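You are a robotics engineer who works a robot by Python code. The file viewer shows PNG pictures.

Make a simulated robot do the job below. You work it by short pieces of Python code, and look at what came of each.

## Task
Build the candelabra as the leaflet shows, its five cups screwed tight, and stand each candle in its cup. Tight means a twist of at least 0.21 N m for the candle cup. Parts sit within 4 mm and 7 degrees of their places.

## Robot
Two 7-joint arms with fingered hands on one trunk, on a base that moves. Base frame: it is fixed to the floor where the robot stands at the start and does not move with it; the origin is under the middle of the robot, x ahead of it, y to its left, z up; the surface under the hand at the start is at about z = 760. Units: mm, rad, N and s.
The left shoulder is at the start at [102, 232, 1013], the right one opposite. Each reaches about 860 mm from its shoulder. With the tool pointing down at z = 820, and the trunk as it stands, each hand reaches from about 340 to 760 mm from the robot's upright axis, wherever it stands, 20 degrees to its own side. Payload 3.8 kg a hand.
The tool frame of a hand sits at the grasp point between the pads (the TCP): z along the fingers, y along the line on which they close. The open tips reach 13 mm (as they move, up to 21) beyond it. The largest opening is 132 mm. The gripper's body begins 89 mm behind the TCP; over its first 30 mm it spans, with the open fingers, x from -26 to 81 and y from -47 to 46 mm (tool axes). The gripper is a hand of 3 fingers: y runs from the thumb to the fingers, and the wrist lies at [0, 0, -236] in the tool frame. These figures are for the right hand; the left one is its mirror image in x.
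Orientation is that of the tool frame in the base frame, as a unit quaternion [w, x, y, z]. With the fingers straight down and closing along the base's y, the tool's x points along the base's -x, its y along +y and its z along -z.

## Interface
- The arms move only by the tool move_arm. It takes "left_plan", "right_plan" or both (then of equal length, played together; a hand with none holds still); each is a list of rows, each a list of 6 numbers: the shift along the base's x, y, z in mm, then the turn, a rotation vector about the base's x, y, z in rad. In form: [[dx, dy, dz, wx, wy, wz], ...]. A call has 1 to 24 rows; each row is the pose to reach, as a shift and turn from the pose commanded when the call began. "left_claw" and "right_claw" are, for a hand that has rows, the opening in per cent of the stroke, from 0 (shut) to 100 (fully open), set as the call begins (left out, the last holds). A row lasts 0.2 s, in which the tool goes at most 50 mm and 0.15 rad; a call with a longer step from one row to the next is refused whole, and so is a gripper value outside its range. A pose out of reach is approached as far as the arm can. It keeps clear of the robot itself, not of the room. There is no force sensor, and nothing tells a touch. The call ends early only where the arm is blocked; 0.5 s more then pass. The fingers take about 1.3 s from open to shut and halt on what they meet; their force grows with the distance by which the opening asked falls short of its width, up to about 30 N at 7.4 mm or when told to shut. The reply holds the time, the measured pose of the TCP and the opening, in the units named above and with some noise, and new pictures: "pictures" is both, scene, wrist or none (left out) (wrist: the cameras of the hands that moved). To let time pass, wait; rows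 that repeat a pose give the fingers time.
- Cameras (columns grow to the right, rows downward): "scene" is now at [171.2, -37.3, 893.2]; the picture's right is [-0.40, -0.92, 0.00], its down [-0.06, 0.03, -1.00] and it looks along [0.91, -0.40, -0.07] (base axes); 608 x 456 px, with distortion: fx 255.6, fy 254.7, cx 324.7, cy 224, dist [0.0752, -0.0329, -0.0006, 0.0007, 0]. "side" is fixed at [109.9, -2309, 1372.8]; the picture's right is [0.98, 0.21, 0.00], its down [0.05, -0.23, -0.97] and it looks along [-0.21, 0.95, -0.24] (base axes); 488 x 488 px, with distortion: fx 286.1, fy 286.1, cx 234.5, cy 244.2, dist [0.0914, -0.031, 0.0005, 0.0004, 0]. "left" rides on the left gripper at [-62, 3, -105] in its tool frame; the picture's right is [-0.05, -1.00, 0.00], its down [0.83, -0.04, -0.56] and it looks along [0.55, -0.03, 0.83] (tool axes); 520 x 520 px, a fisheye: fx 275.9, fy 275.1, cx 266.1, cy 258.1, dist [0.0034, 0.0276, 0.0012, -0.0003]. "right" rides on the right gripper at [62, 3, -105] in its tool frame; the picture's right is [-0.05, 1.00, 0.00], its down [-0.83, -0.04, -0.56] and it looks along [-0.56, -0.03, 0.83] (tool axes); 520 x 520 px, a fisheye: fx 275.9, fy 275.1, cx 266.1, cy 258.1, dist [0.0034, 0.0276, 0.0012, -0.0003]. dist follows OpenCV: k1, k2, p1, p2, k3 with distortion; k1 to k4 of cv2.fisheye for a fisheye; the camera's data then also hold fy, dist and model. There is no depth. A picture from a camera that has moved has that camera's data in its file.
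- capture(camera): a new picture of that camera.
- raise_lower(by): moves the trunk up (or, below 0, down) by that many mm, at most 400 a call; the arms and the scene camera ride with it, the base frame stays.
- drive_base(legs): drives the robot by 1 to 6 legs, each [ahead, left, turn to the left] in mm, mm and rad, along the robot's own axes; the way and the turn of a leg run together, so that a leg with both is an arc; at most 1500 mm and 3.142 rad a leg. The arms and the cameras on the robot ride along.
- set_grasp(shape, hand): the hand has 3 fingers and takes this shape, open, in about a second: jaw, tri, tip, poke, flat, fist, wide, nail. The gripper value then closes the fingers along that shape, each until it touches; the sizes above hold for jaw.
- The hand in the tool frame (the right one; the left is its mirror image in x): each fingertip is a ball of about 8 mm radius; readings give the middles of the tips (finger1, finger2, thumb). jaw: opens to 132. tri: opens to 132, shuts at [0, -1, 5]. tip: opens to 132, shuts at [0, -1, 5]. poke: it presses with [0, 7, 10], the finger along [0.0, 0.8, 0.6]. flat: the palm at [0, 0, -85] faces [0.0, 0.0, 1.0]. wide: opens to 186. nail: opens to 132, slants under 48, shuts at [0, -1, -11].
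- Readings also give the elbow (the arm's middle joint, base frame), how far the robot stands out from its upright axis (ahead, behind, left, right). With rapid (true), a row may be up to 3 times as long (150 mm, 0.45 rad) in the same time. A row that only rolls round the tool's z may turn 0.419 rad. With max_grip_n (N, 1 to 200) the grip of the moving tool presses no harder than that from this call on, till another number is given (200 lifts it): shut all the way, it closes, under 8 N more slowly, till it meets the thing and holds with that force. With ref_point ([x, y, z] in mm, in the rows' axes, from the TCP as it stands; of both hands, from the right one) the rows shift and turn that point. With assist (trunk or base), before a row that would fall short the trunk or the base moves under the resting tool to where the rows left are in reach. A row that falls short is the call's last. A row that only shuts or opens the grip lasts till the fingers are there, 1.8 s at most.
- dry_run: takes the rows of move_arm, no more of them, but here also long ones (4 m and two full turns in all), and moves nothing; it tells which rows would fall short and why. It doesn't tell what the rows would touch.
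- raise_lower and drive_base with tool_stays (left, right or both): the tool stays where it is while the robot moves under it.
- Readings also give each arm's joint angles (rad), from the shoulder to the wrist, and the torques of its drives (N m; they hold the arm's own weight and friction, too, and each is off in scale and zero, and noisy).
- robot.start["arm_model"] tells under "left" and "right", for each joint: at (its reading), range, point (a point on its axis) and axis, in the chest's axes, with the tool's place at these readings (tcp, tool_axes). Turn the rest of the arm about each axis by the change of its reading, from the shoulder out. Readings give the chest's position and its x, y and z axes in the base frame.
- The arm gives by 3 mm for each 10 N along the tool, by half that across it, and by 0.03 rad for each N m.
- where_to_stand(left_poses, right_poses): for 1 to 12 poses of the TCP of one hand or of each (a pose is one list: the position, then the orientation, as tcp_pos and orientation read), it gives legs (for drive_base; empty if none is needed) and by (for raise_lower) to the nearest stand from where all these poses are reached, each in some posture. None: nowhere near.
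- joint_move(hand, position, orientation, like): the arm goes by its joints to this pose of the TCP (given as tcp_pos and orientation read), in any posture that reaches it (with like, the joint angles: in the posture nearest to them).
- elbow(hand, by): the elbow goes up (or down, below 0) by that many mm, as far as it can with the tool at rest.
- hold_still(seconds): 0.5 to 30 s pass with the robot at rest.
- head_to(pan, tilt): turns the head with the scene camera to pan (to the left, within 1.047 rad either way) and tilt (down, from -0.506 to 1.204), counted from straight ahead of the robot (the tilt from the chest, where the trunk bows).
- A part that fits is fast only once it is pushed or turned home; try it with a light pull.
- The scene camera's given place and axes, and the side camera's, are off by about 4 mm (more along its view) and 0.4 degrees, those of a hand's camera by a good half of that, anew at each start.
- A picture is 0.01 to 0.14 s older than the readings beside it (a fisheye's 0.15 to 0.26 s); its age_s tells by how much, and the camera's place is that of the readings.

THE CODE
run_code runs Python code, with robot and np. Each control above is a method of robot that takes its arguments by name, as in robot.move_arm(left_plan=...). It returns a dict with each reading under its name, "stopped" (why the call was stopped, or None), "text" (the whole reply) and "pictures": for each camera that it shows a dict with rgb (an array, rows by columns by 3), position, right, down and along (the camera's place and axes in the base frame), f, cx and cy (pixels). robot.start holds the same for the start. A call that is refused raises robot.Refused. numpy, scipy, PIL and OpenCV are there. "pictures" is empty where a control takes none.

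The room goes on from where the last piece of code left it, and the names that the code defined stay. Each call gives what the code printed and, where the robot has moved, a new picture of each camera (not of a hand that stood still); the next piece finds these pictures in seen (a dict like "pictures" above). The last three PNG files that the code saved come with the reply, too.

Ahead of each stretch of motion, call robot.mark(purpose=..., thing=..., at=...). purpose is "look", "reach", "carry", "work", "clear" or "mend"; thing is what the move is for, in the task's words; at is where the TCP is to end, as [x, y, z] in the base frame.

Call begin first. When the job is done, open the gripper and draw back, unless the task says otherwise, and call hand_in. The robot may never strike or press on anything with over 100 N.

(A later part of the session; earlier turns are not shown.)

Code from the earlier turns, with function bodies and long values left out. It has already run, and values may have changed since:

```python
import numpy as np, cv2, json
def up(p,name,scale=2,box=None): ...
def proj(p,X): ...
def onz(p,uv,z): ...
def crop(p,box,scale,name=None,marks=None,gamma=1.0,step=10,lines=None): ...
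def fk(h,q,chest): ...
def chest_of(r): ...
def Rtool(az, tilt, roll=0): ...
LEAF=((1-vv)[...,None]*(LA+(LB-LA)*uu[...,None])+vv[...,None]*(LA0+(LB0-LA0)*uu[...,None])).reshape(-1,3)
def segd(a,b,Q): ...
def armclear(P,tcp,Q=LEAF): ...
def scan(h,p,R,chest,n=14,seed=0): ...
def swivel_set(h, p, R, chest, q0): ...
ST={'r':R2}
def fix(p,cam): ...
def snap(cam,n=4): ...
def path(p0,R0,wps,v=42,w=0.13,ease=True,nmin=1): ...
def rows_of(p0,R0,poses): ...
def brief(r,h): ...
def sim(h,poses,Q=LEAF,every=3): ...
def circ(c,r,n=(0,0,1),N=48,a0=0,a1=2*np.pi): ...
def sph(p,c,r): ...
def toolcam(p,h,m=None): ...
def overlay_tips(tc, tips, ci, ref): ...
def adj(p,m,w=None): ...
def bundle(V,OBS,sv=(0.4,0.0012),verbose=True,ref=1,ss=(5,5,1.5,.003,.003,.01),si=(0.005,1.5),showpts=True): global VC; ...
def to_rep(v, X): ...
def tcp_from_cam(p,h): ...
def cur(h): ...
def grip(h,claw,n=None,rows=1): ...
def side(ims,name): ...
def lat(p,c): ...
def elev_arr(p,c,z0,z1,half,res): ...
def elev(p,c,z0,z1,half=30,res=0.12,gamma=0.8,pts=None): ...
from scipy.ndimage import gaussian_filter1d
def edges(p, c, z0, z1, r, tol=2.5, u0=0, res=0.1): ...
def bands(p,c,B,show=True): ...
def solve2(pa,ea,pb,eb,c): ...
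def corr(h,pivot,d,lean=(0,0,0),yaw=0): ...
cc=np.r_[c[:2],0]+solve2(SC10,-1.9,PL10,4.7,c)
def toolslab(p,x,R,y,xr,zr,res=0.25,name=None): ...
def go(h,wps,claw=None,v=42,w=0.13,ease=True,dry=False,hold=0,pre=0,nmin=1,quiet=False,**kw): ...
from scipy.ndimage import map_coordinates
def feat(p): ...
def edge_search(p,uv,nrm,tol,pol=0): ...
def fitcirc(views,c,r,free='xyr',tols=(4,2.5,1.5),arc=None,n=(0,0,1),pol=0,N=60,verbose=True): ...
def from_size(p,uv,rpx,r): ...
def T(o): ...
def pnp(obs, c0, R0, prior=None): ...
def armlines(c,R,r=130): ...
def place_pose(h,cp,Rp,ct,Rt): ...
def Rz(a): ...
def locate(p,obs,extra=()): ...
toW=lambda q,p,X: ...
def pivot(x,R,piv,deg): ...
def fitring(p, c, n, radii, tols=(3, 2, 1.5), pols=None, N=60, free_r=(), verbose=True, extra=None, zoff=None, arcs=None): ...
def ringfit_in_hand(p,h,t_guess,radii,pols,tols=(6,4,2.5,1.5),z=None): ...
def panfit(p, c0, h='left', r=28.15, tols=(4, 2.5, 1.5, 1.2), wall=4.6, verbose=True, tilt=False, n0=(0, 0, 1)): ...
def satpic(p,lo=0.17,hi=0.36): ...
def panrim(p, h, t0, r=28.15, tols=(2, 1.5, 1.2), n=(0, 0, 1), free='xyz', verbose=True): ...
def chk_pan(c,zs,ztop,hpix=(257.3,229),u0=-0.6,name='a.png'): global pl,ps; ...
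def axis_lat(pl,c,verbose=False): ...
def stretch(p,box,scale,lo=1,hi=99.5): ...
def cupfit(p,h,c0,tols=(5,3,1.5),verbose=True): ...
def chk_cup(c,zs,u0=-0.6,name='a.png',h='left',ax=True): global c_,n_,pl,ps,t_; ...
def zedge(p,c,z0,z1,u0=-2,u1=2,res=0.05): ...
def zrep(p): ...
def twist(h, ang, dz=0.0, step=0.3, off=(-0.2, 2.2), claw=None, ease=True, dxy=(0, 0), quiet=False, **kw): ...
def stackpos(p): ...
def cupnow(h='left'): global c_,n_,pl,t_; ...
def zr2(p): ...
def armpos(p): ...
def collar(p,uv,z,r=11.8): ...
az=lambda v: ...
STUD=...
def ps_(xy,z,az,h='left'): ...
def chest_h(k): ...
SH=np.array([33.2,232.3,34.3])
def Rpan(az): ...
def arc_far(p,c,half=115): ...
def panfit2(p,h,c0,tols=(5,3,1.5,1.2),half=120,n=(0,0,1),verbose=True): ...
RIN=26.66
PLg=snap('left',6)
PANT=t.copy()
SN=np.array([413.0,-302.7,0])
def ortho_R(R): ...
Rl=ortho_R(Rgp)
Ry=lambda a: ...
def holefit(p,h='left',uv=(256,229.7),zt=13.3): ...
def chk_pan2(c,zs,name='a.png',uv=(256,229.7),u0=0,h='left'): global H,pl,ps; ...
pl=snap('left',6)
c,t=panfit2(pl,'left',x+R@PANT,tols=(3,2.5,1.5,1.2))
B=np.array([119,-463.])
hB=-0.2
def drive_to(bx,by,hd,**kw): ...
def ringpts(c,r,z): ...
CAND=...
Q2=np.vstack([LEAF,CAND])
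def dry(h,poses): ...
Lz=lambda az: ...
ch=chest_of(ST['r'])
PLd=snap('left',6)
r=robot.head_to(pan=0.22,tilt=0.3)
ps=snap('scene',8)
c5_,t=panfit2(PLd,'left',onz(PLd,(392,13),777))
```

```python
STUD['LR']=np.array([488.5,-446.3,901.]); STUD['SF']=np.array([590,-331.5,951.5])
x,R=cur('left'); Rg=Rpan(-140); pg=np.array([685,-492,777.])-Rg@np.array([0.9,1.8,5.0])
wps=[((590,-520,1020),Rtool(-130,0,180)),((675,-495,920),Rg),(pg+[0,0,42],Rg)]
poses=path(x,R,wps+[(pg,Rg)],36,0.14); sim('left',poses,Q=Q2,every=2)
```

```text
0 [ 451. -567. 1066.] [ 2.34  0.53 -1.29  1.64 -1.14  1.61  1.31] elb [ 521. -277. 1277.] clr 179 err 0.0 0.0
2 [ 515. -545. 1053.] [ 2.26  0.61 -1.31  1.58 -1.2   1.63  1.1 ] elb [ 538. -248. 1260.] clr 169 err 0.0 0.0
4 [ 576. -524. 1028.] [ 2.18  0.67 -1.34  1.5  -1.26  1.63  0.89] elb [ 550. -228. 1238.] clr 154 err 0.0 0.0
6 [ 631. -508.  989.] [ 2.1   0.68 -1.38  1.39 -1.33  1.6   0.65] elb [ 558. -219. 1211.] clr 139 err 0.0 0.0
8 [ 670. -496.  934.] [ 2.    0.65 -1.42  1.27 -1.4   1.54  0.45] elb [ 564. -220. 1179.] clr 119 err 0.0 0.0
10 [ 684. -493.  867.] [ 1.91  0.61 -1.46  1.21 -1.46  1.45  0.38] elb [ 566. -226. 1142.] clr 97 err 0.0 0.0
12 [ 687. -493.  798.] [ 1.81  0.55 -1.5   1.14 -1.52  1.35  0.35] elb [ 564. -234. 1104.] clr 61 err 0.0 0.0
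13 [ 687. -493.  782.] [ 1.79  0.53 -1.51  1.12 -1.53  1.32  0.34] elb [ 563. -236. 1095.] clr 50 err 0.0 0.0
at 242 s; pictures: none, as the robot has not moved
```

```python
def clr(r=None,h='left'):
    r=r or ST['r']; P=fk(h,r[h+'_joint angles'],chest_of(r))[2]
    print('clear of candelabra %.0f leaflet %.0f'%(min(segd(P[1],P[3],CAND)-55,segd(P[3],P[5],CAND)-50),armclear(P,np.array(r[h+'_tcp_pos']))))
def pan_hover(xy,name='a.png'):
    global pl,c,t
    pl=snap('left',6); c,t=panfit2(pl,'left',(xy[0],xy[1],777),tols=(7,4,1.5,1.2))
    u,v=proj(pl,c); crop(pl,(u-100,v-70,u+100,v+70),5,name,gamma=0.7,lines=[circ(c,RIN)]); clr()
robot.mark(purpose='reach',thing='drip pan',at=[float(v) for v in pg])
r=go('left',wps,v=38,hold=2)
pan_hover((685,-492))
```

```text
left t 244.5 stop None tcp [ 685.2 -494.3  824.6] z [-0.012  0.015 -1.   ] y [-0.644  0.764  0.019] w 62.7 
   q [ 1.84  0.57 -1.47  1.17 -1.51  1.4   0.37] elb [564.4, -229.0, 1114.5] leafclear 98 tau [15.28, 3.41, 2.8, 0.63, -0.26, -0.02, 0.04]
   NOTE ["left joints allow a turn about the tool's z of: [3.316, -2.618]"]
circle [ 683.45 -488.01  780.02   26.66] med res 0.24
  pan in tool [-0.21  3.88 43.23]
clear of candelabra 68 leaflet 98
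at 245 s; pictures: scene, left, side, a.png
```

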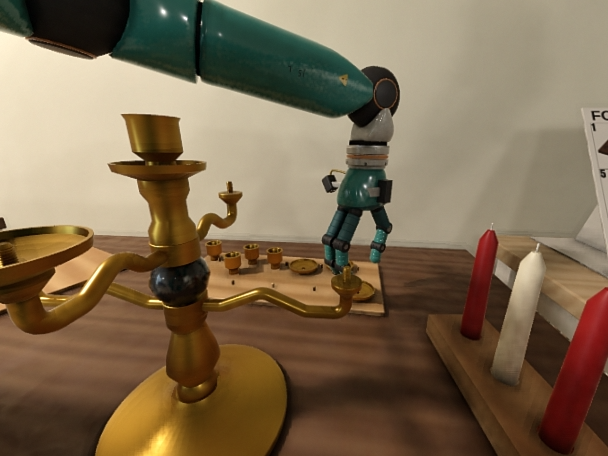

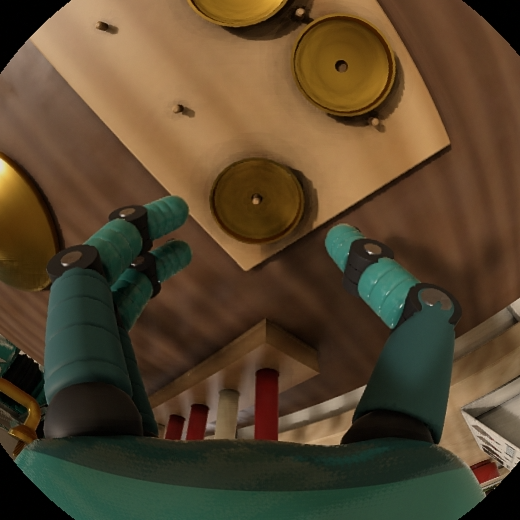

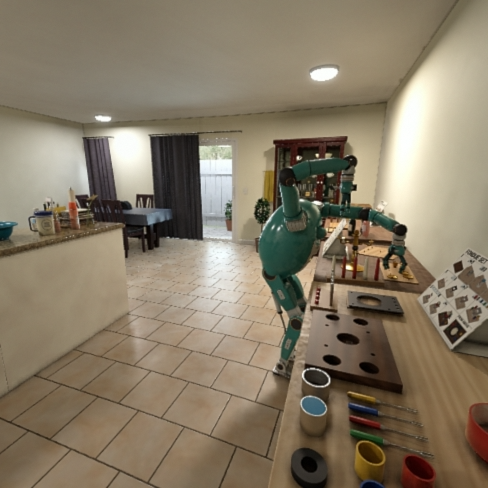

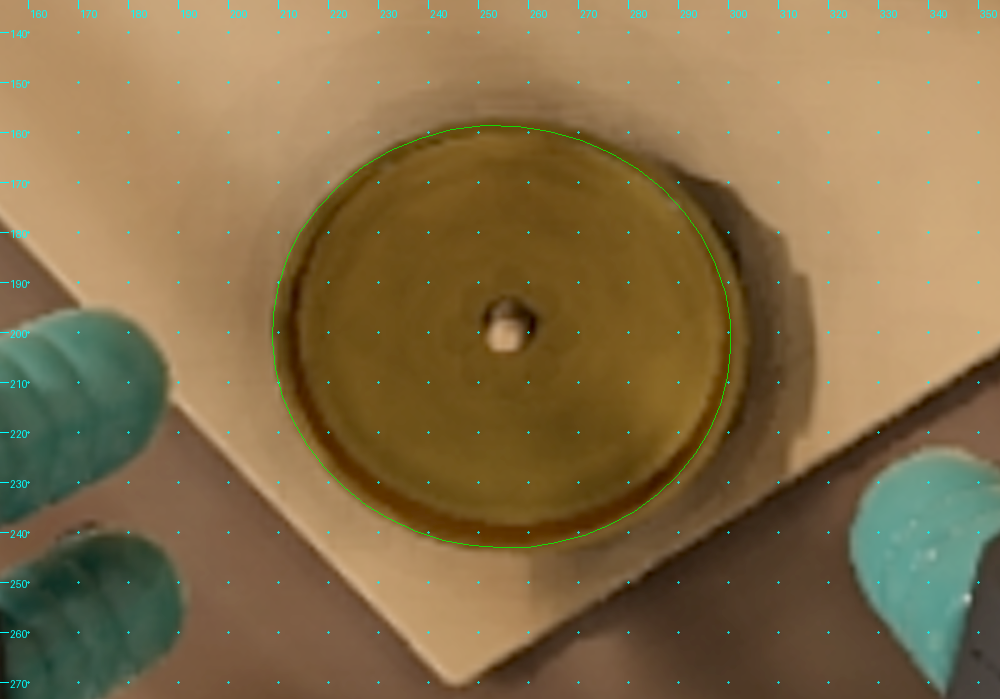

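```python
def panfit3(p,h,c0,half=125,verbose=True,hole=True):
    c0=np.array(c0,float)
    if hole:   # best start by the score of both rim edges on a small grid
        best=None; F=p['rgb'].astype(float).mean(2); a0,a1=np.radians(arc_far(p,c0,half))
        def val(c,r,dz=0): uv=proj(p,circ(c-[0,0,dz],r,N=40,a0=a0,a1=a1)); return map_coordinates(F,[uv[:,1],uv[:,0]],order=1,mode='nearest')
        for dx in np.arange(-6,6.1,0.5):
            for dy in np.arange(-6,6.1,0.5):
                c=c0+[dx,dy,0]; w_=val(c,26.2,2.0); s=np.clip(val(c,27.5)-w_,-25,25).mean()+np.clip(val(c,24.3,5.0)-w_,-25,25).mean()
                if best is None or s>best[0]: best=(s,c)
        c0=best[1]
    C=c0
    for tol in (1.2,0.9,0.9): C=fitcirc(p,C[:3],RIN,free='xyz' if tol<1 else 'xy',tols=(tol,),arc=arc_far(p,c0,half),pol=1,verbose=False)
    C=fitcirc(p,C[:3],RIN,free='xyz',tols=(0.9,),arc=arc_far(p,c0,half),pol=1,verbose=verbose)
    x,R=tcp_from_cam(p,h); t=(C[:3]-x)@R
    if verbose: print('  pan in tool',t.round(2),'start',c0.round(1))
    return C[:3],t
c,t=panfit3(pl,'left',(684,-490,777))
u,v=proj(pl,c); crop(pl,(u-70,v-60,u+70,v+60),7,'a.png',gamma=0.7,lines=[circ(c,RIN),(circ(c,28.15),1),(circ(c-[0,0,8.7],3.5),2)])
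```

```text
circle [ 682.85 -489.36  776.46   26.66] med res 0.18
  pan in tool [ 1.13  3.17 46.78] start [ 683.  -489.5  777. ]
at 245 s; pictures: a.png
```

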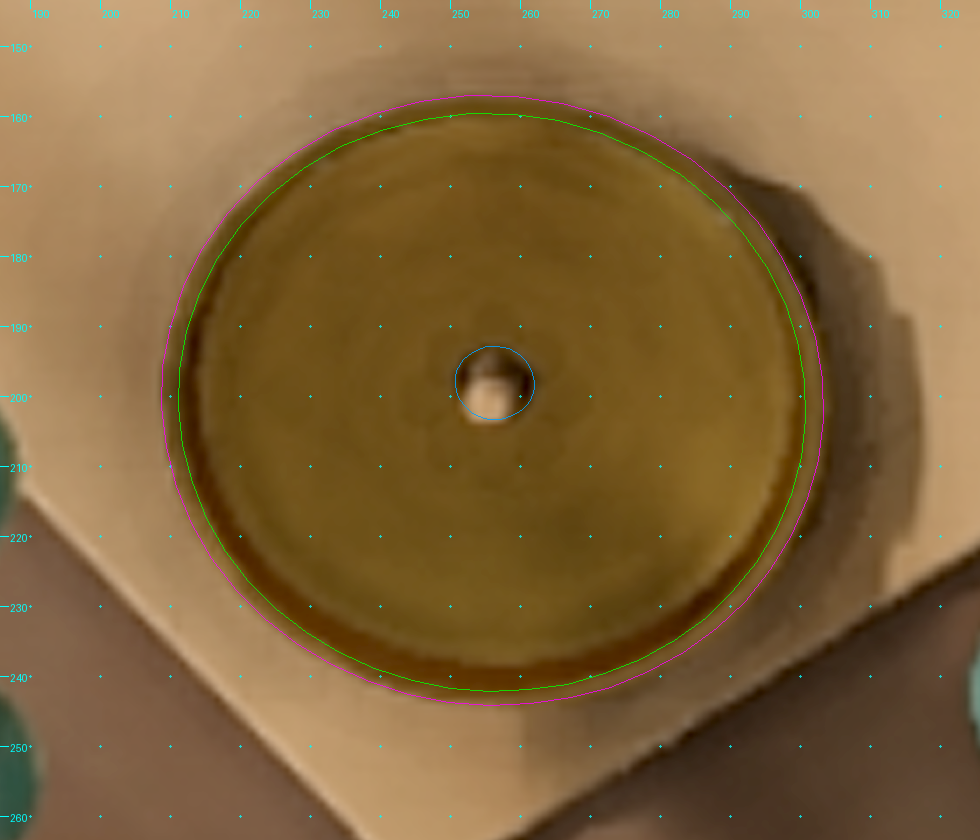

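```python
def pan_down(c,Rg,zt=3.6):
    global pl
    pg=np.r_[c[:2],min(max(c[2],776.0),777.6)]-Rg@np.array([0.9,1.7,zt]); print(pg)
    r=go('left',[(pg+[0,0,12],Rg),(pg+[0,0,4],Rg),(pg,Rg)],v=13,nmin=5)
    pl=snap('left',6); x,R=tcp_from_cam(pl,'left'); print(x)
    c,t=panfit3(pl,'left',x+R@np.array([1,1.8,4.8]),half=115)
    u,v=proj(pl,c); crop(pl,(u-110,v-70,u+110,v+70),5,'a.png',gamma=0.7,lines=[circ(c,RIN)]); clr(); return c,t
c,t=pan_down(c,Rg)
```

```text
[ 684.669 -490.133  780.029]
left t 246.0 stop None tcp [ 684.1 -491.   782.6] z [-0.014  0.014 -1.   ] y [-0.644  0.764  0.02 ] w 62.8 
   q [ 1.78  0.54 -1.49  1.14 -1.55  1.33  0.36] elb [562.0, -233.9, 1089.7] leafclear 89 tau [13.58, 2.61, 2.07, 0.66, -0.19, 0.02, -0.01]
   NOTE ["left joints allow a turn about the tool's z of: [3.316, -2.618]"]
[ 684.818 -490.227  781.453]
circle [ 682.21 -489.76  777.29   26.66] med res 0.08
  pan in tool [1.69 1.97 4.2 ] start [ 681.8 -489.9  776.7]
clear of candelabra 43 leaflet 89
at 246 s; pictures: scene, left, side, a.png
```

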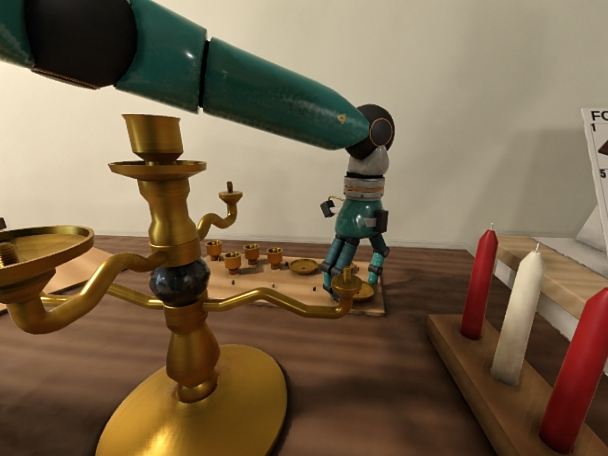

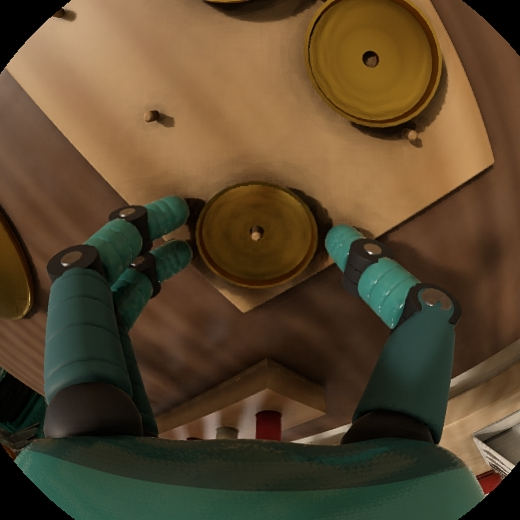

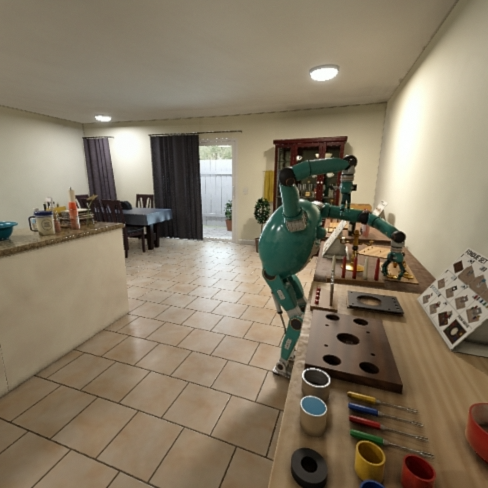

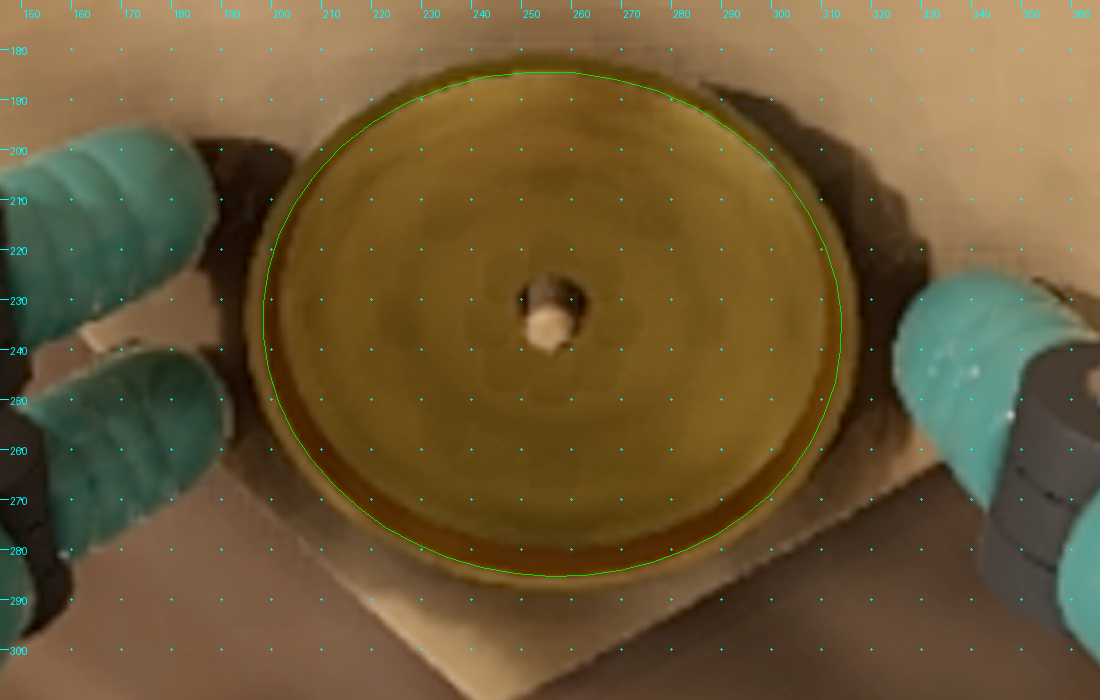

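```python
def pan_lift(at):
    global PLg,Rl,pl,PANT
    r=grip('left',0,7)
    PLg=snap('left',4); Rl=ortho_R(tcp_from_cam(PLg,'left')[1])
    if not 45<r['left_width']<50.5: print('BAD WIDTH'); return
    robot.mark(purpose='carry',thing='drip pan',at=[float(v) for v in at])
    r=robot.move_arm(left_plan=[[0,0,3,0,0,0],[0,0,8,0,0,0],[0,0,14,0,0,0]]); ST['r']=r; brief(r,'left'); print(r['left_fingertips'])
    pl=snap('left',6); x,R=tcp_from_cam(pl,'left')
    c,PANT=panfit3(pl,'left',x+R@np.array([1,2,4.5]),half=80,hole=False)
    side([crop(PLg,(180,165,340,300),4,gamma=0.7),crop(pl,(180,165,340,300),4,gamma=0.7,lines=[circ(c,RIN)])],'a.png')
pan_lift(STUD['LR']+[0,0,16])
```

```text
left t 246.7 stop None tcp [ 684.4 -491.5  782.9] z [-0.013  0.012 -1.   ] y [-0.644  0.764  0.018] w 50.2 
   q [ 1.78  0.54 -1.49  1.14 -1.55  1.33  0.36] elb [562.0, -233.9, 1089.7] leafclear 89 tau [13.46, 2.49, 1.62, 0.71, -0.13, 0.3, 0.0]
   NOTE ["left joints allow a turn about the tool's z of: [3.316, -2.618]"]
   tips [[-11.7, 31.7, 4.5], [11.9, 33.1, 6.5], [0.0, -35.2, 3.8]]
left t 247.8 stop None tcp [ 684.1 -490.2  798.3] z [-0.012  0.015 -1.   ] y [-0.644  0.764  0.019] w 46.9 
   q [ 1.8   0.56 -1.48  1.16 -1.54  1.36  0.36] elb [564.7, -228.7, 1100.5] leafclear 92 tau [14.73, 3.53, 2.67, 0.7, -0.23, 0.02, 0.05]
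   NOTE ["left joints allow a turn about the tool's z of: [3.316, -2.618]"]
[[-12.1, 29.2, 5.4], [12.5, 31.1, 5.3], [0.0, -32.7, 3.8]]
circle [ 682.73 -490.77  792.88   26.66] med res 0.11
  pan in tool [2.52 1.69 4.17] start [ 683.7 -489.5  792.6]
at 248 s; pictures: scene, left, side, a.png
```

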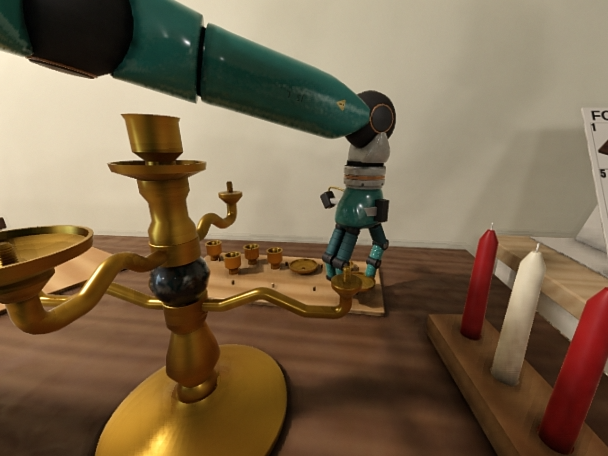

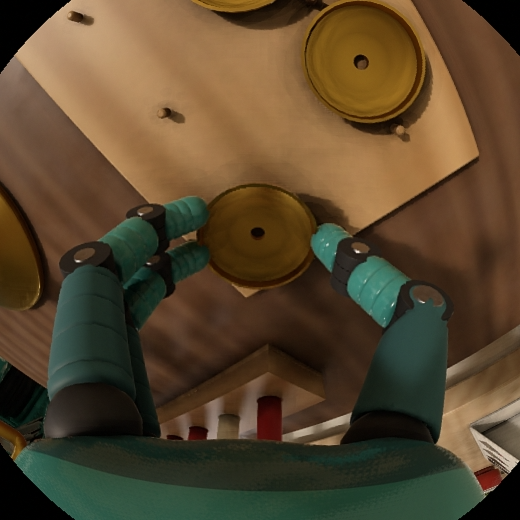

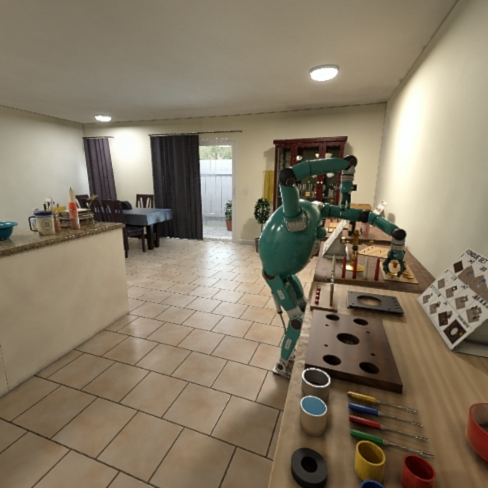

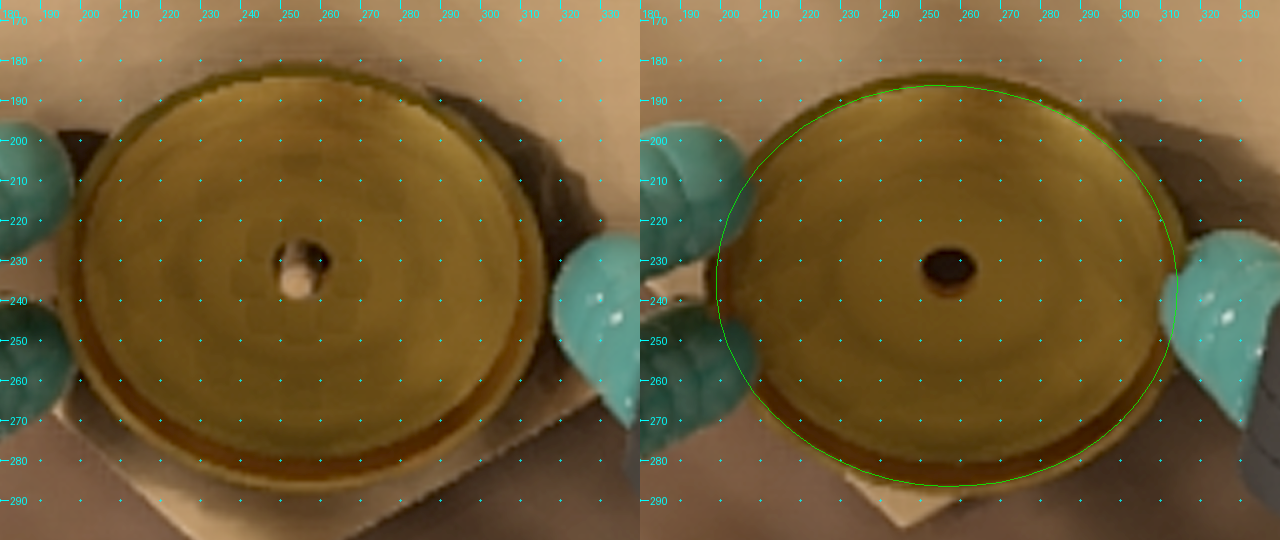

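```python
c0=STUD['LR']*[1,1,0]; ZS=914.2
o,pts=bands(ps,c0,[(906,911,2.7,1.5,0),(898,900,11.8,2,0)]); 
x,R=cur('left'); Ry=lambda a: Rz(a)@Rl
R1=Ry(43); p1=c0+[0,0,ZS+6.5+11.7]-R1@PANT; print(p1,R1[:,1])
wps=[((680,-489,865),Ry(3)),((600,-470,952),Ry(22)),(p1+[15,-3,12],Ry(41)),(p1,R1)]
r=go('left',wps,v=32,hold=3); clr()
ps=snap('scene',8); pl=snap('left',8)
side([elev(ps,c0,885,965,half=40,res=0.11),crop(pl,(180,120,340,300),4.2,gamma=0.7)],'a.png')
```

```text
scene lat [-0.13 -0.99  0.  ] z908:0.20(r2.3) z899:-0.90(r10.9)
[ 490.541 -444.002  936.539] [-0.993  0.12   0.015]
left t 250.7 stop None tcp [ 487.6 -443.6  936.1] z [-0.012 -0.008 -1.   ] y [-0.992  0.126  0.011] w 47.0 
   q [ 2.07  0.88 -1.43  2.1  -1.37  1.4   1.78] elb [559.9, -151.5, 1213.5] leafclear 125 tau [10.87, 1.84, 3.25, -0.66, -0.11, 0.09, -0.06]
   NOTE ["left joints allow a turn about the tool's z of: [4.712, -1.222]"]
clear of candelabra 119 leaflet 125
at 251 s; pictures: scene, left, side, a.png
```

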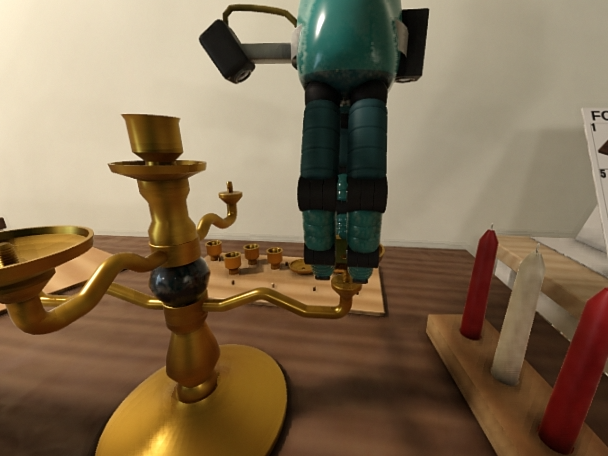

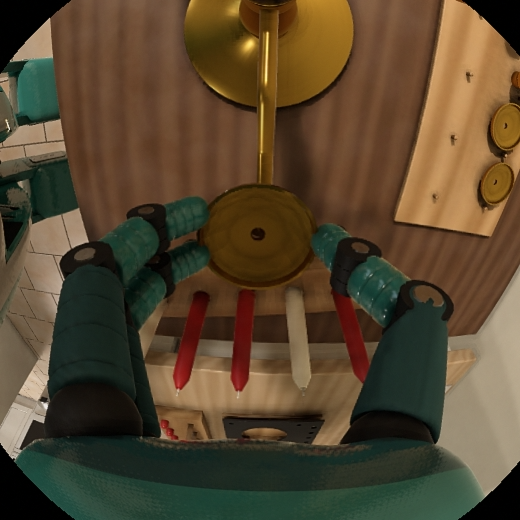

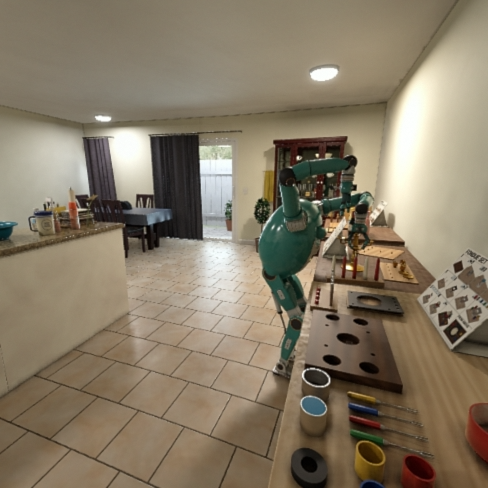

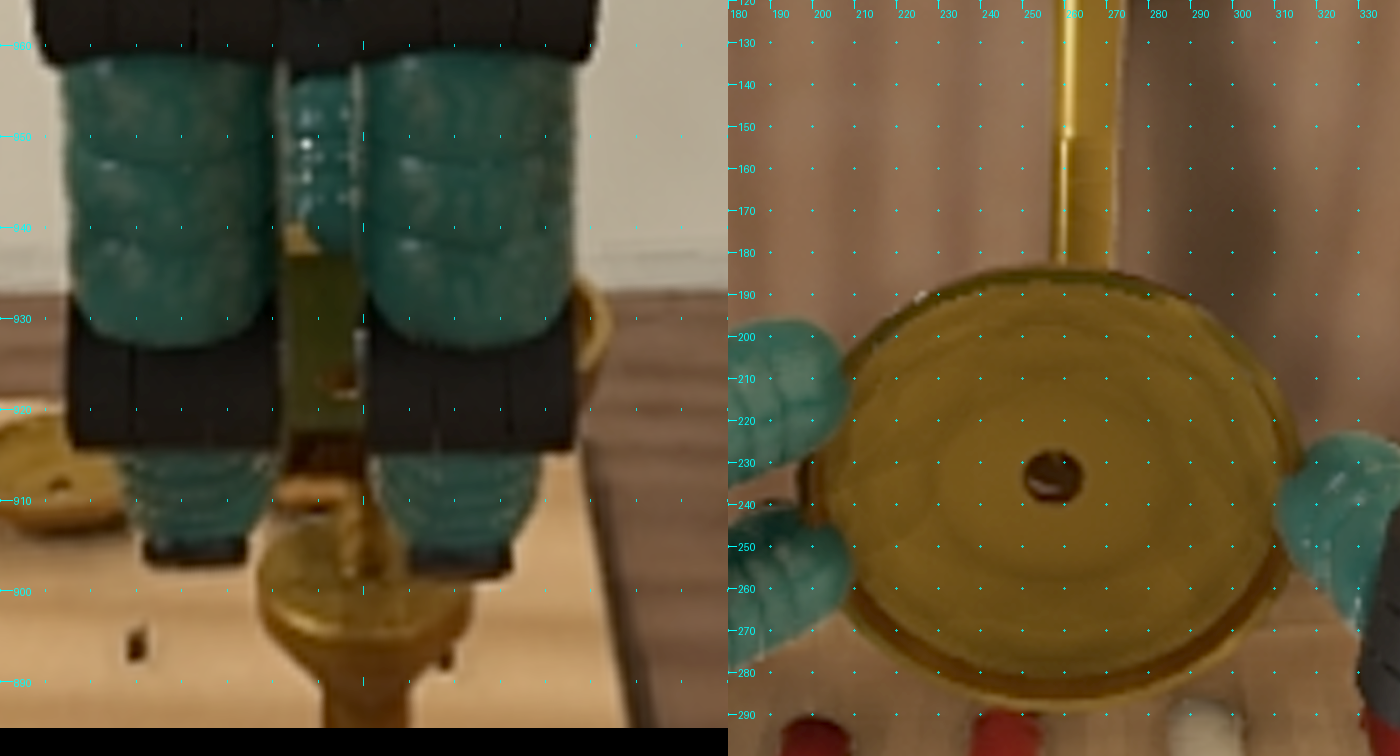

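```python
pl=snap('left',14); H=holefit(pl,uv=(257.3,233.2),zt=12.9); print('hole',H.round(2),'scene lat',lat(ps,c0)@(H-c0))
Cf=fitcirc(pl,(501,-317,766.3),77.5,free='xyz',tols=(8,4,1.5),arc=(180,360))
# tube edges -> plan positions
def tube_mid(p,v,u0,u1,z):
    F=p['rgb'][v-1:v+2].astype(float).mean(0); s=F[:,1]-F[:,2]; g=gaussian_filter1d(s,0.8,order=1); 
    def pk(a,b,sg): i=a+np.argmax(sg*g[a:b]); w=np.maximum(sg*g[i-1:i+2],0); return (np.arange(i-1,i+2)*w).sum()/w.sum()
    l=pk(u0-3,u0+4,1); r_=pk(u1-3,u1+4,-1); X=onz(p,((l+r_)/2,v),z); print(v,round(l,1),round(r_,1),X.round(1)); return X
T=[tube_mid(pl,176,257,272,880),tube_mid(pl,160,257,272,880),tube_mid(pl,130,258,274,888),tube_mid(pl,100,258,276,896),tube_mid(pl,50,259,277,880)]
u,v=proj(pl,H); qs=stretch(pl,(u-6,v-5,u+6,v+5),1)
side([crop(qs,(u-13,v-13,u+13,v+13),20,step=5,lines=[circ(H,3.5),(circ(np.r_[H[:2],913.5],2.7),1),(circ(np.r_[H[:2],901.5],12),2)]),crop(pl,(220,0,310,200),3.5)],'a.png')
```

```text
circle [ 485.33 -446.92  923.1     3.5 ] med res 0.1
hole tool [ 3.19  1.33 12.94]
hole [ 485.33 -446.92  923.1 ] scene lat 1.0207164037906227
circle [ 499.8  -318.26  766.75   77.5 ] med res 0.06
176 257.9 271.9 [ 489.7 -431.1  880. ]
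160 258.1 272.1 [ 490.6 -421.1  880. ]
130 259.0 273.9 [ 492.8 -402.2  888. ]
100 259.1 274.0 [ 494.  -385.5  896. ]
50 262.1 275.1 [ 497.  -357.6  880. ]
at 251 s; pictures: a.png
```

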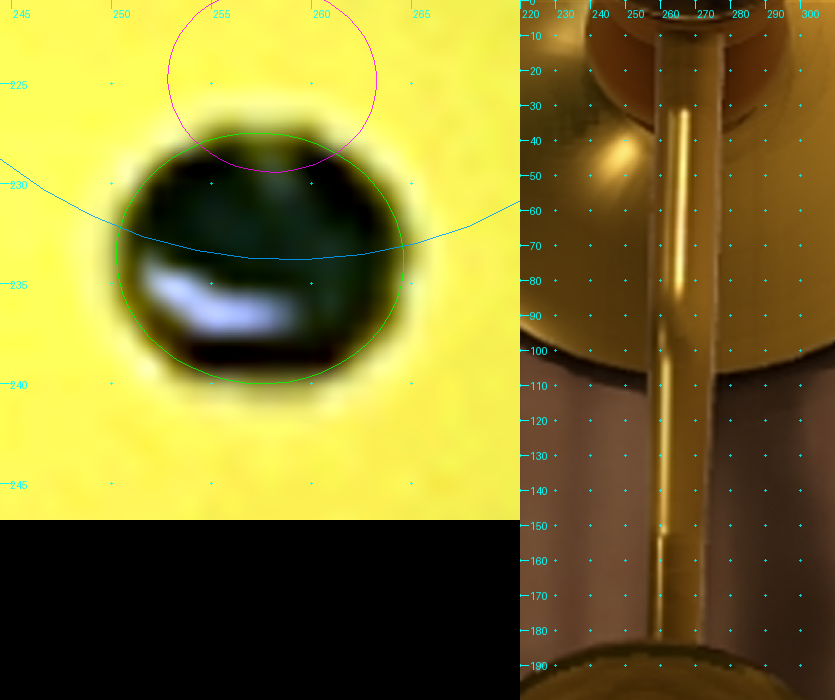

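```python
x,R=cur('left')
r=go('left',[(x+[2.8,-1.3,-4.3],R)],v=3.5,hold=1)
chk_pan2(c0,913.8,uv=(257.3,233.2))
T=[tube_mid(pl,170,257,272,880),tube_mid(pl,130,257,273,888)]; print(H)
```

```text
left t 251.7 stop None tcp [ 491.9 -445.1  930.6] z [-0.013 -0.006 -1.   ] y [-0.992  0.126  0.012] w 47.0 
   q [ 2.05  0.87 -1.44  2.09 -1.38  1.4   1.77] elb [561.3, -154.3, 1209.0] leafclear 122 tau [11.18, 2.29, 3.21, -0.05, -0.15, 0.01, 0.05]
   NOTE ["left joints allow a turn about the tool's z of: [4.712, -1.222]"]
circle [ 488.44 -449.09  917.29    3.5 ] med res 0.08
hole tool [ 3.4   1.29 13.35]
tcp [ 490.3  -445.77  930.59]
170 259.9 275.1 [ 494.8 -428.   880. ]
code173:6: RuntimeWarning: invalid value encountered in scalar divide
  def pk(a,b,sg): i=a+np.argmax(sg*g[a:b]); w=np.maximum(sg*g[i-1:i+2],0); return (np.arange(i-1,i+2)*w).sum()/w.sum()
130 nan 269.2 [nan nan nan]
[ 488.444 -449.095  917.29 ]
at 252 s; pictures: scene, left, side, a.png
```

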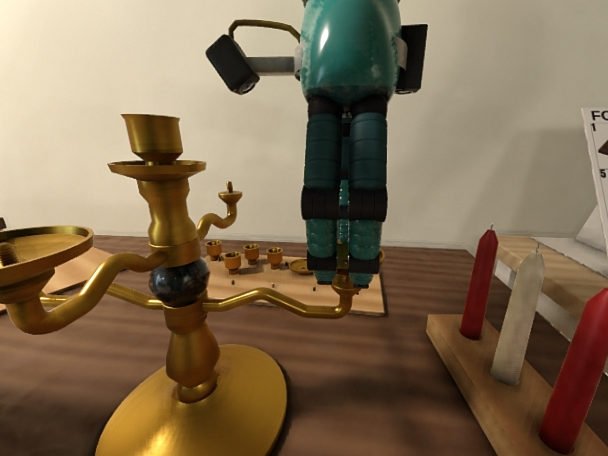

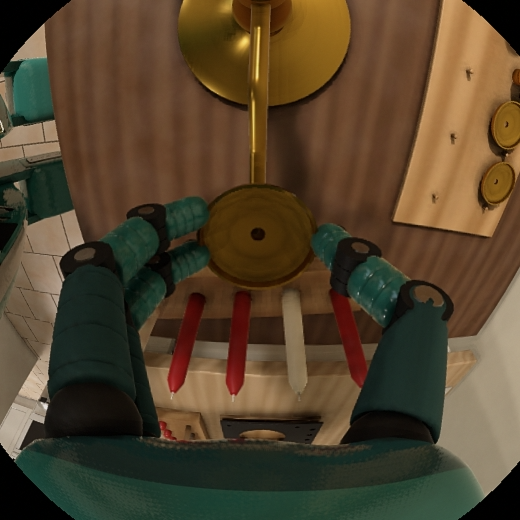

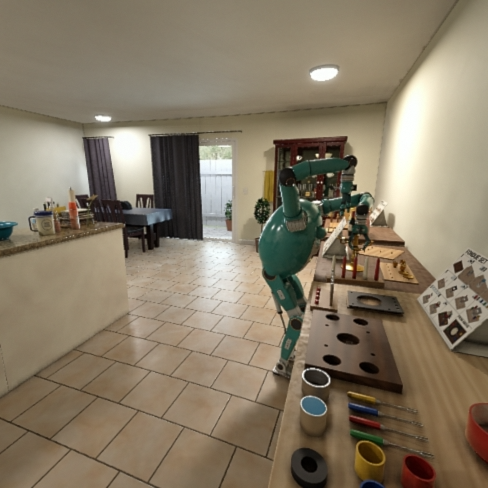

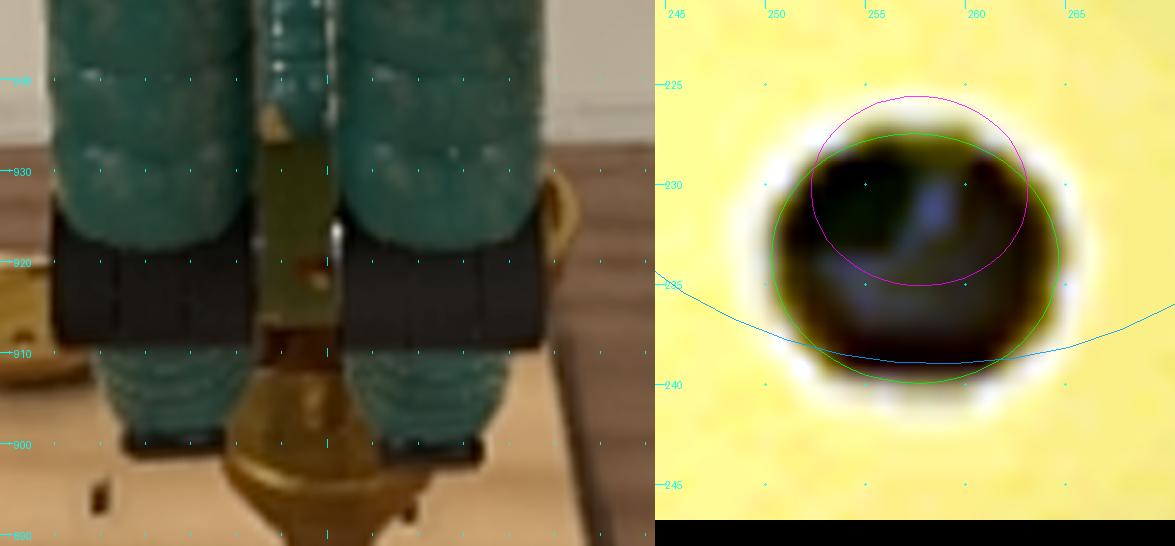

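```python
x,R=cur('left')
r=go('left',[(x+[-1.3,-0.1,0],R)],v=3.5)
chk_pan2(c0,913.8,uv=(257.3,233.2))
T=[tube_mid(pl,170,253,267,880),tube_mid(pl,130,253,269,888)]; print(H)
```

```text
left t 252.2 stop None tcp [ 488.9 -445.8  930.8] z [-0.012 -0.008 -1.   ] y [-0.992  0.126  0.011] w 47.0 
   q [ 2.06  0.87 -1.44  2.09 -1.38  1.4   1.77] elb [559.5, -154.7, 1211.6] leafclear 123 tau [11.42, 1.43, 3.11, -0.16, -0.2, 0.03, 0.02]
   NOTE ["left joints allow a turn about the tool's z of: [4.712, -1.222]"]
circle [ 486.81 -447.85  916.72    3.5 ] med res 0.13
hole tool [ 3.5   1.31 13.34]
tcp [ 488.72 -444.47  930.02]
170 252.1 267.0 [ 488.6 -426.   880. ]
130 253.0 268.0 [ 491.3 -401.8  888. ]
[ 486.811 -447.847  916.722]
at 252 s; pictures: scene, side, a.png
```

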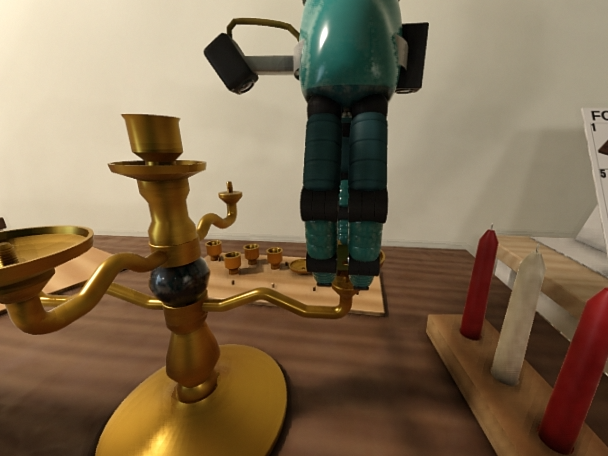

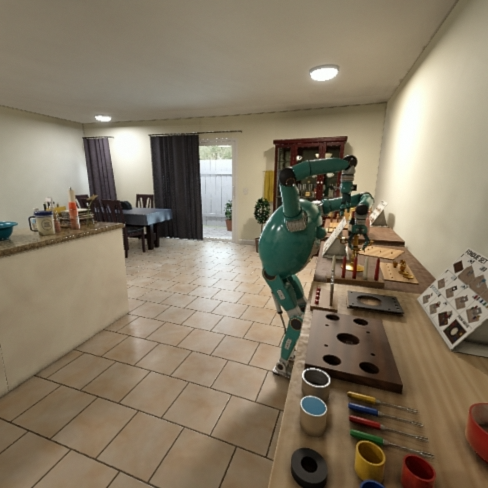

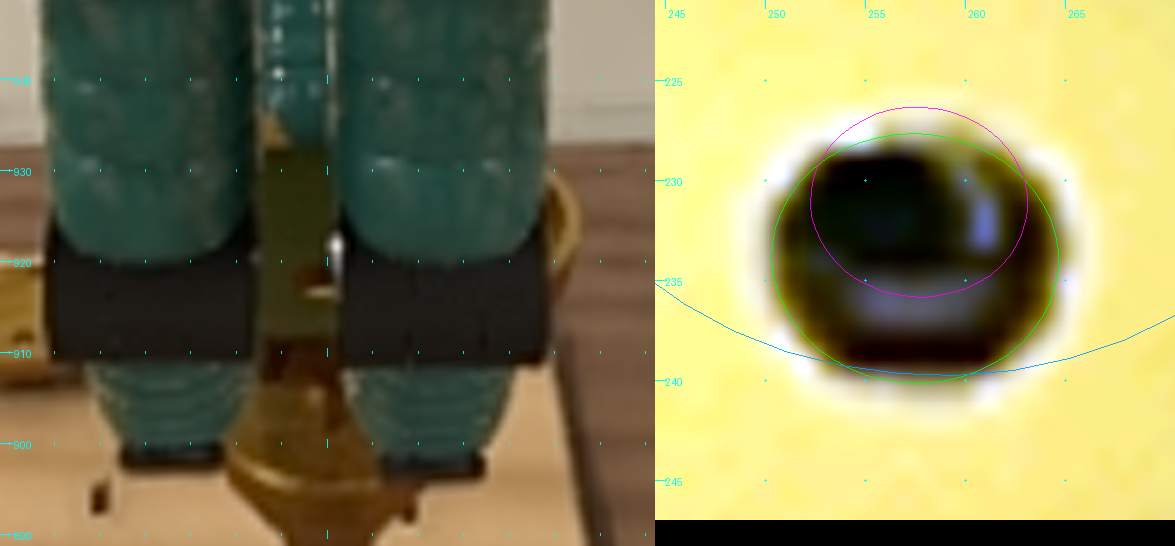

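```python
x,R=cur('left')
r=go('left',[(x+[-0.2,0,-5.5],R)],v=2.2)
chk_pan2(c0,913.8,uv=(257.3,233.2))
```

```text
left t 253.3 stop None tcp [ 489.  -445.5  926.2] z [-0.013 -0.006 -1.   ] y [-0.992  0.126  0.012] w 47.0 
   q [ 2.05  0.87 -1.45  2.09 -1.39  1.39  1.77] elb [561.8, -156.3, 1209.2] leafclear 121 tau [10.89, 2.34, 3.02, 0.11, -0.23, -0.02, 0.0]
   NOTE ["left joints allow a turn about the tool's z of: [4.712, -1.222]"]
circle [ 487.84 -449.51  912.3     3.5 ] med res 0.17
hole tool [ 3.4   1.37 13.34]
tcp [ 489.77 -446.24  925.6 ]
at 253 s; pictures: scene, left, side, a.png
```

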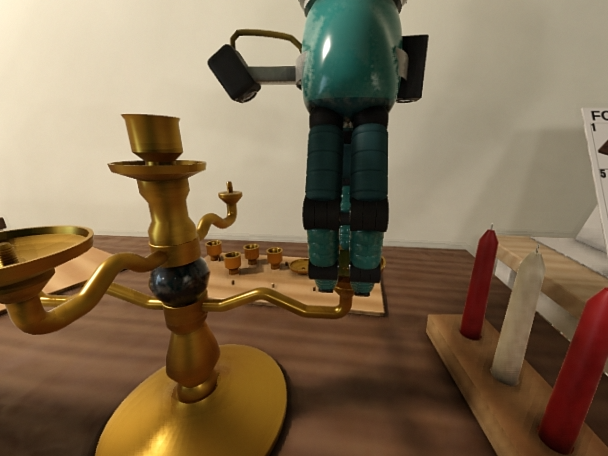

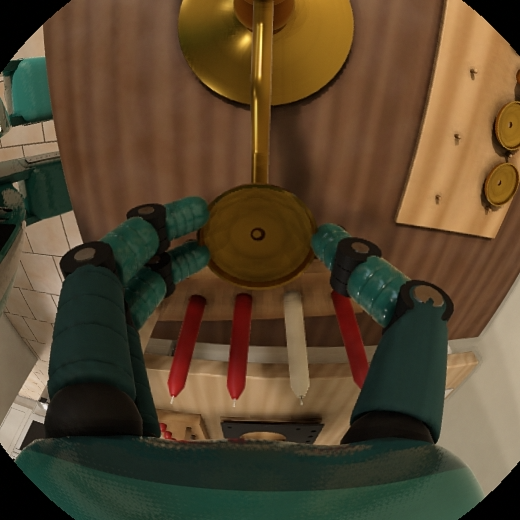

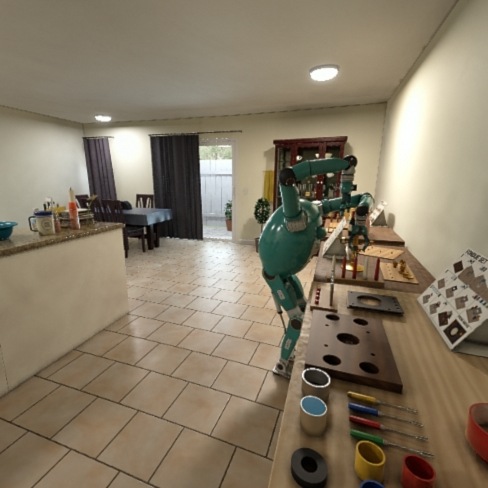

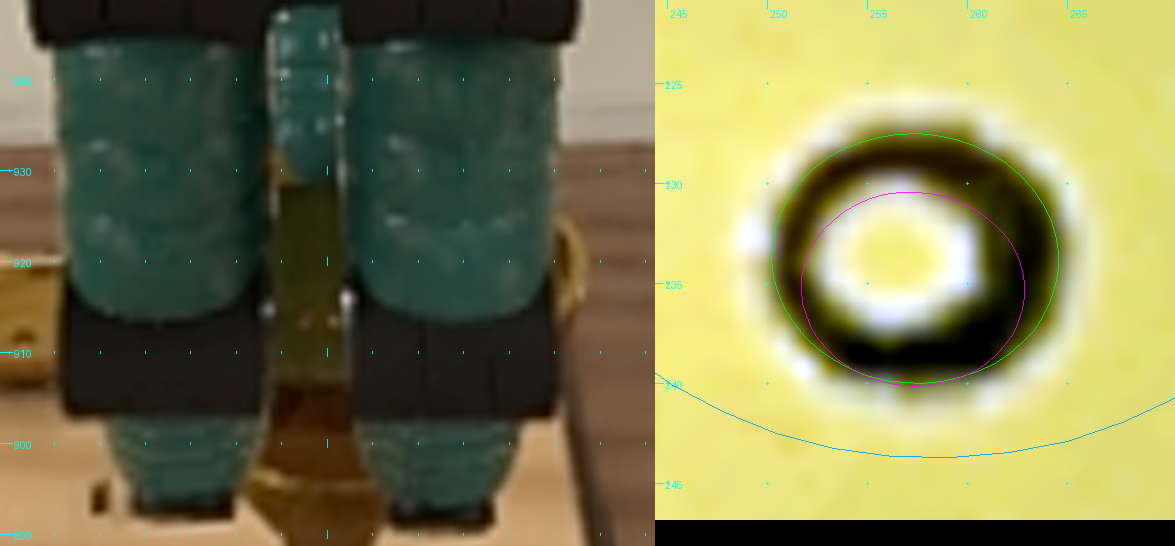

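```python
x,R=cur('left')
r=go('left',[(x+[-0.3,0.4,-8.6],R)],v=3.5)
robot.mark(purpose='clear',thing='drip pan',at=[489,-446,960])
r=grip('left',48)
pl=snap('left',6); ps=snap('scene',4)
side([elev(ps,c0,885,945,half=36,res=0.11),crop(pl,(180,165,340,300),4,gamma=0.7)],'a.png')
P4,_=panfit3(PLg,'left',onz(PLg,(372,58),777),half=170)
for uv in ((412,135),(322,1),(151,115)): print(onz(PLg,uv,773).round())
x,R=cur('left'); Rg=Rpan(-60); pg=np.r_[P4[:2],777]-Rg@np.array([0.9,1.8,5.0])
wps=[(x+[0,0,30],R),((620,-458,945),Rtool(-80,0,180)),((750,-468,890),Rg),(pg+[0,0,42],Rg)]
poses=path(x,R,wps+[(pg,Rg)],36,0.14); sim('left',poses,Q=CAND,every=2)
```

```text
left t 254.3 stop None tcp [ 489.1 -445.4  918. ] z [-0.012 -0.008 -1.   ] y [-0.992  0.127  0.011] w 47.0 
   q [ 2.03  0.86 -1.46  2.09 -1.41  1.38  1.78] elb [562.3, -157.9, 1203.0] leafclear 119 tau [11.05, 2.18, 3.05, 0.0, -0.1, 0.12, 0.03]
   NOTE ["left joints allow a turn about the tool's z of: [4.712, -1.222]"]
left t 255.5 stop None tcp [ 489.3 -445.2  918.1] z [-0.012 -0.008 -1.   ] y [-0.992  0.126  0.011] w 62.6 
   q [ 2.03  0.86 -1.46  2.09 -1.41  1.38  1.78] elb [562.3, -157.9, 1203.0] leafclear 119 tau [10.94, 1.81, 3.1, -0.1, -0.17, 0.05, -0.01]
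   NOTE ["left joints allow a turn about the tool's z of: [4.712, -1.222]"]
   tips [[-11.9, 39.4, 5.2], [11.9, 39.8, 5.9], [-0.1, -39.6, 3.5]]
circle [ 773.36 -467.92  777.55   26.66] med res 0.12
  pan in tool [-82.17 -39.44   3.5 ] start [ 773.2 -468.5  777. ]
[ 766. -504.  773.]
[ 774. -439.  773.]
[ 695. -419.  773.]
0 [ 489. -446.  937.] [ 2.06  0.87 -1.43  2.09 -1.37  1.41  1.77] elb [ 559. -156. 1213.] clr 60 err 0.0 0.0
2 [ 543. -451.  947.] [ 2.07  0.88 -1.44  1.91 -1.35  1.44  1.75] elb [ 559. -153. 1214.] clr 74 err 0.0 0.0
4 [ 614. -457.  945.] [ 2.05  0.84 -1.46  1.65 -1.35  1.47  1.65] elb [ 562. -164. 1206.] clr 76 err 0.0 0.0
6 [ 683. -464.  931.] [ 2.02  0.75 -1.49  1.34 -1.35  1.48  1.58] elb [ 565. -189. 1189.] clr 97 err 0.0 0.0
8 [ 744. -468.  896.] [ 1.96  0.61 -1.51  0.96 -1.36  1.46  1.5 ] elb [ 565. -231. 1159.] clr 108 err 0.0 0.0
10 [ 774. -466.  833.] [ 1.87  0.46 -1.53  0.65 -1.37  1.4   1.35] elb [ 557. -268. 1115.] clr 60 err 0.0 0.0
12 [ 775. -466.  782.] [ 1.8   0.37 -1.54  0.52 -1.39  1.34  1.28] elb [ 548. -284. 1083.] clr 26 err 0.0 0.0
at 256 s; pictures: scene, left, side, a.png
```

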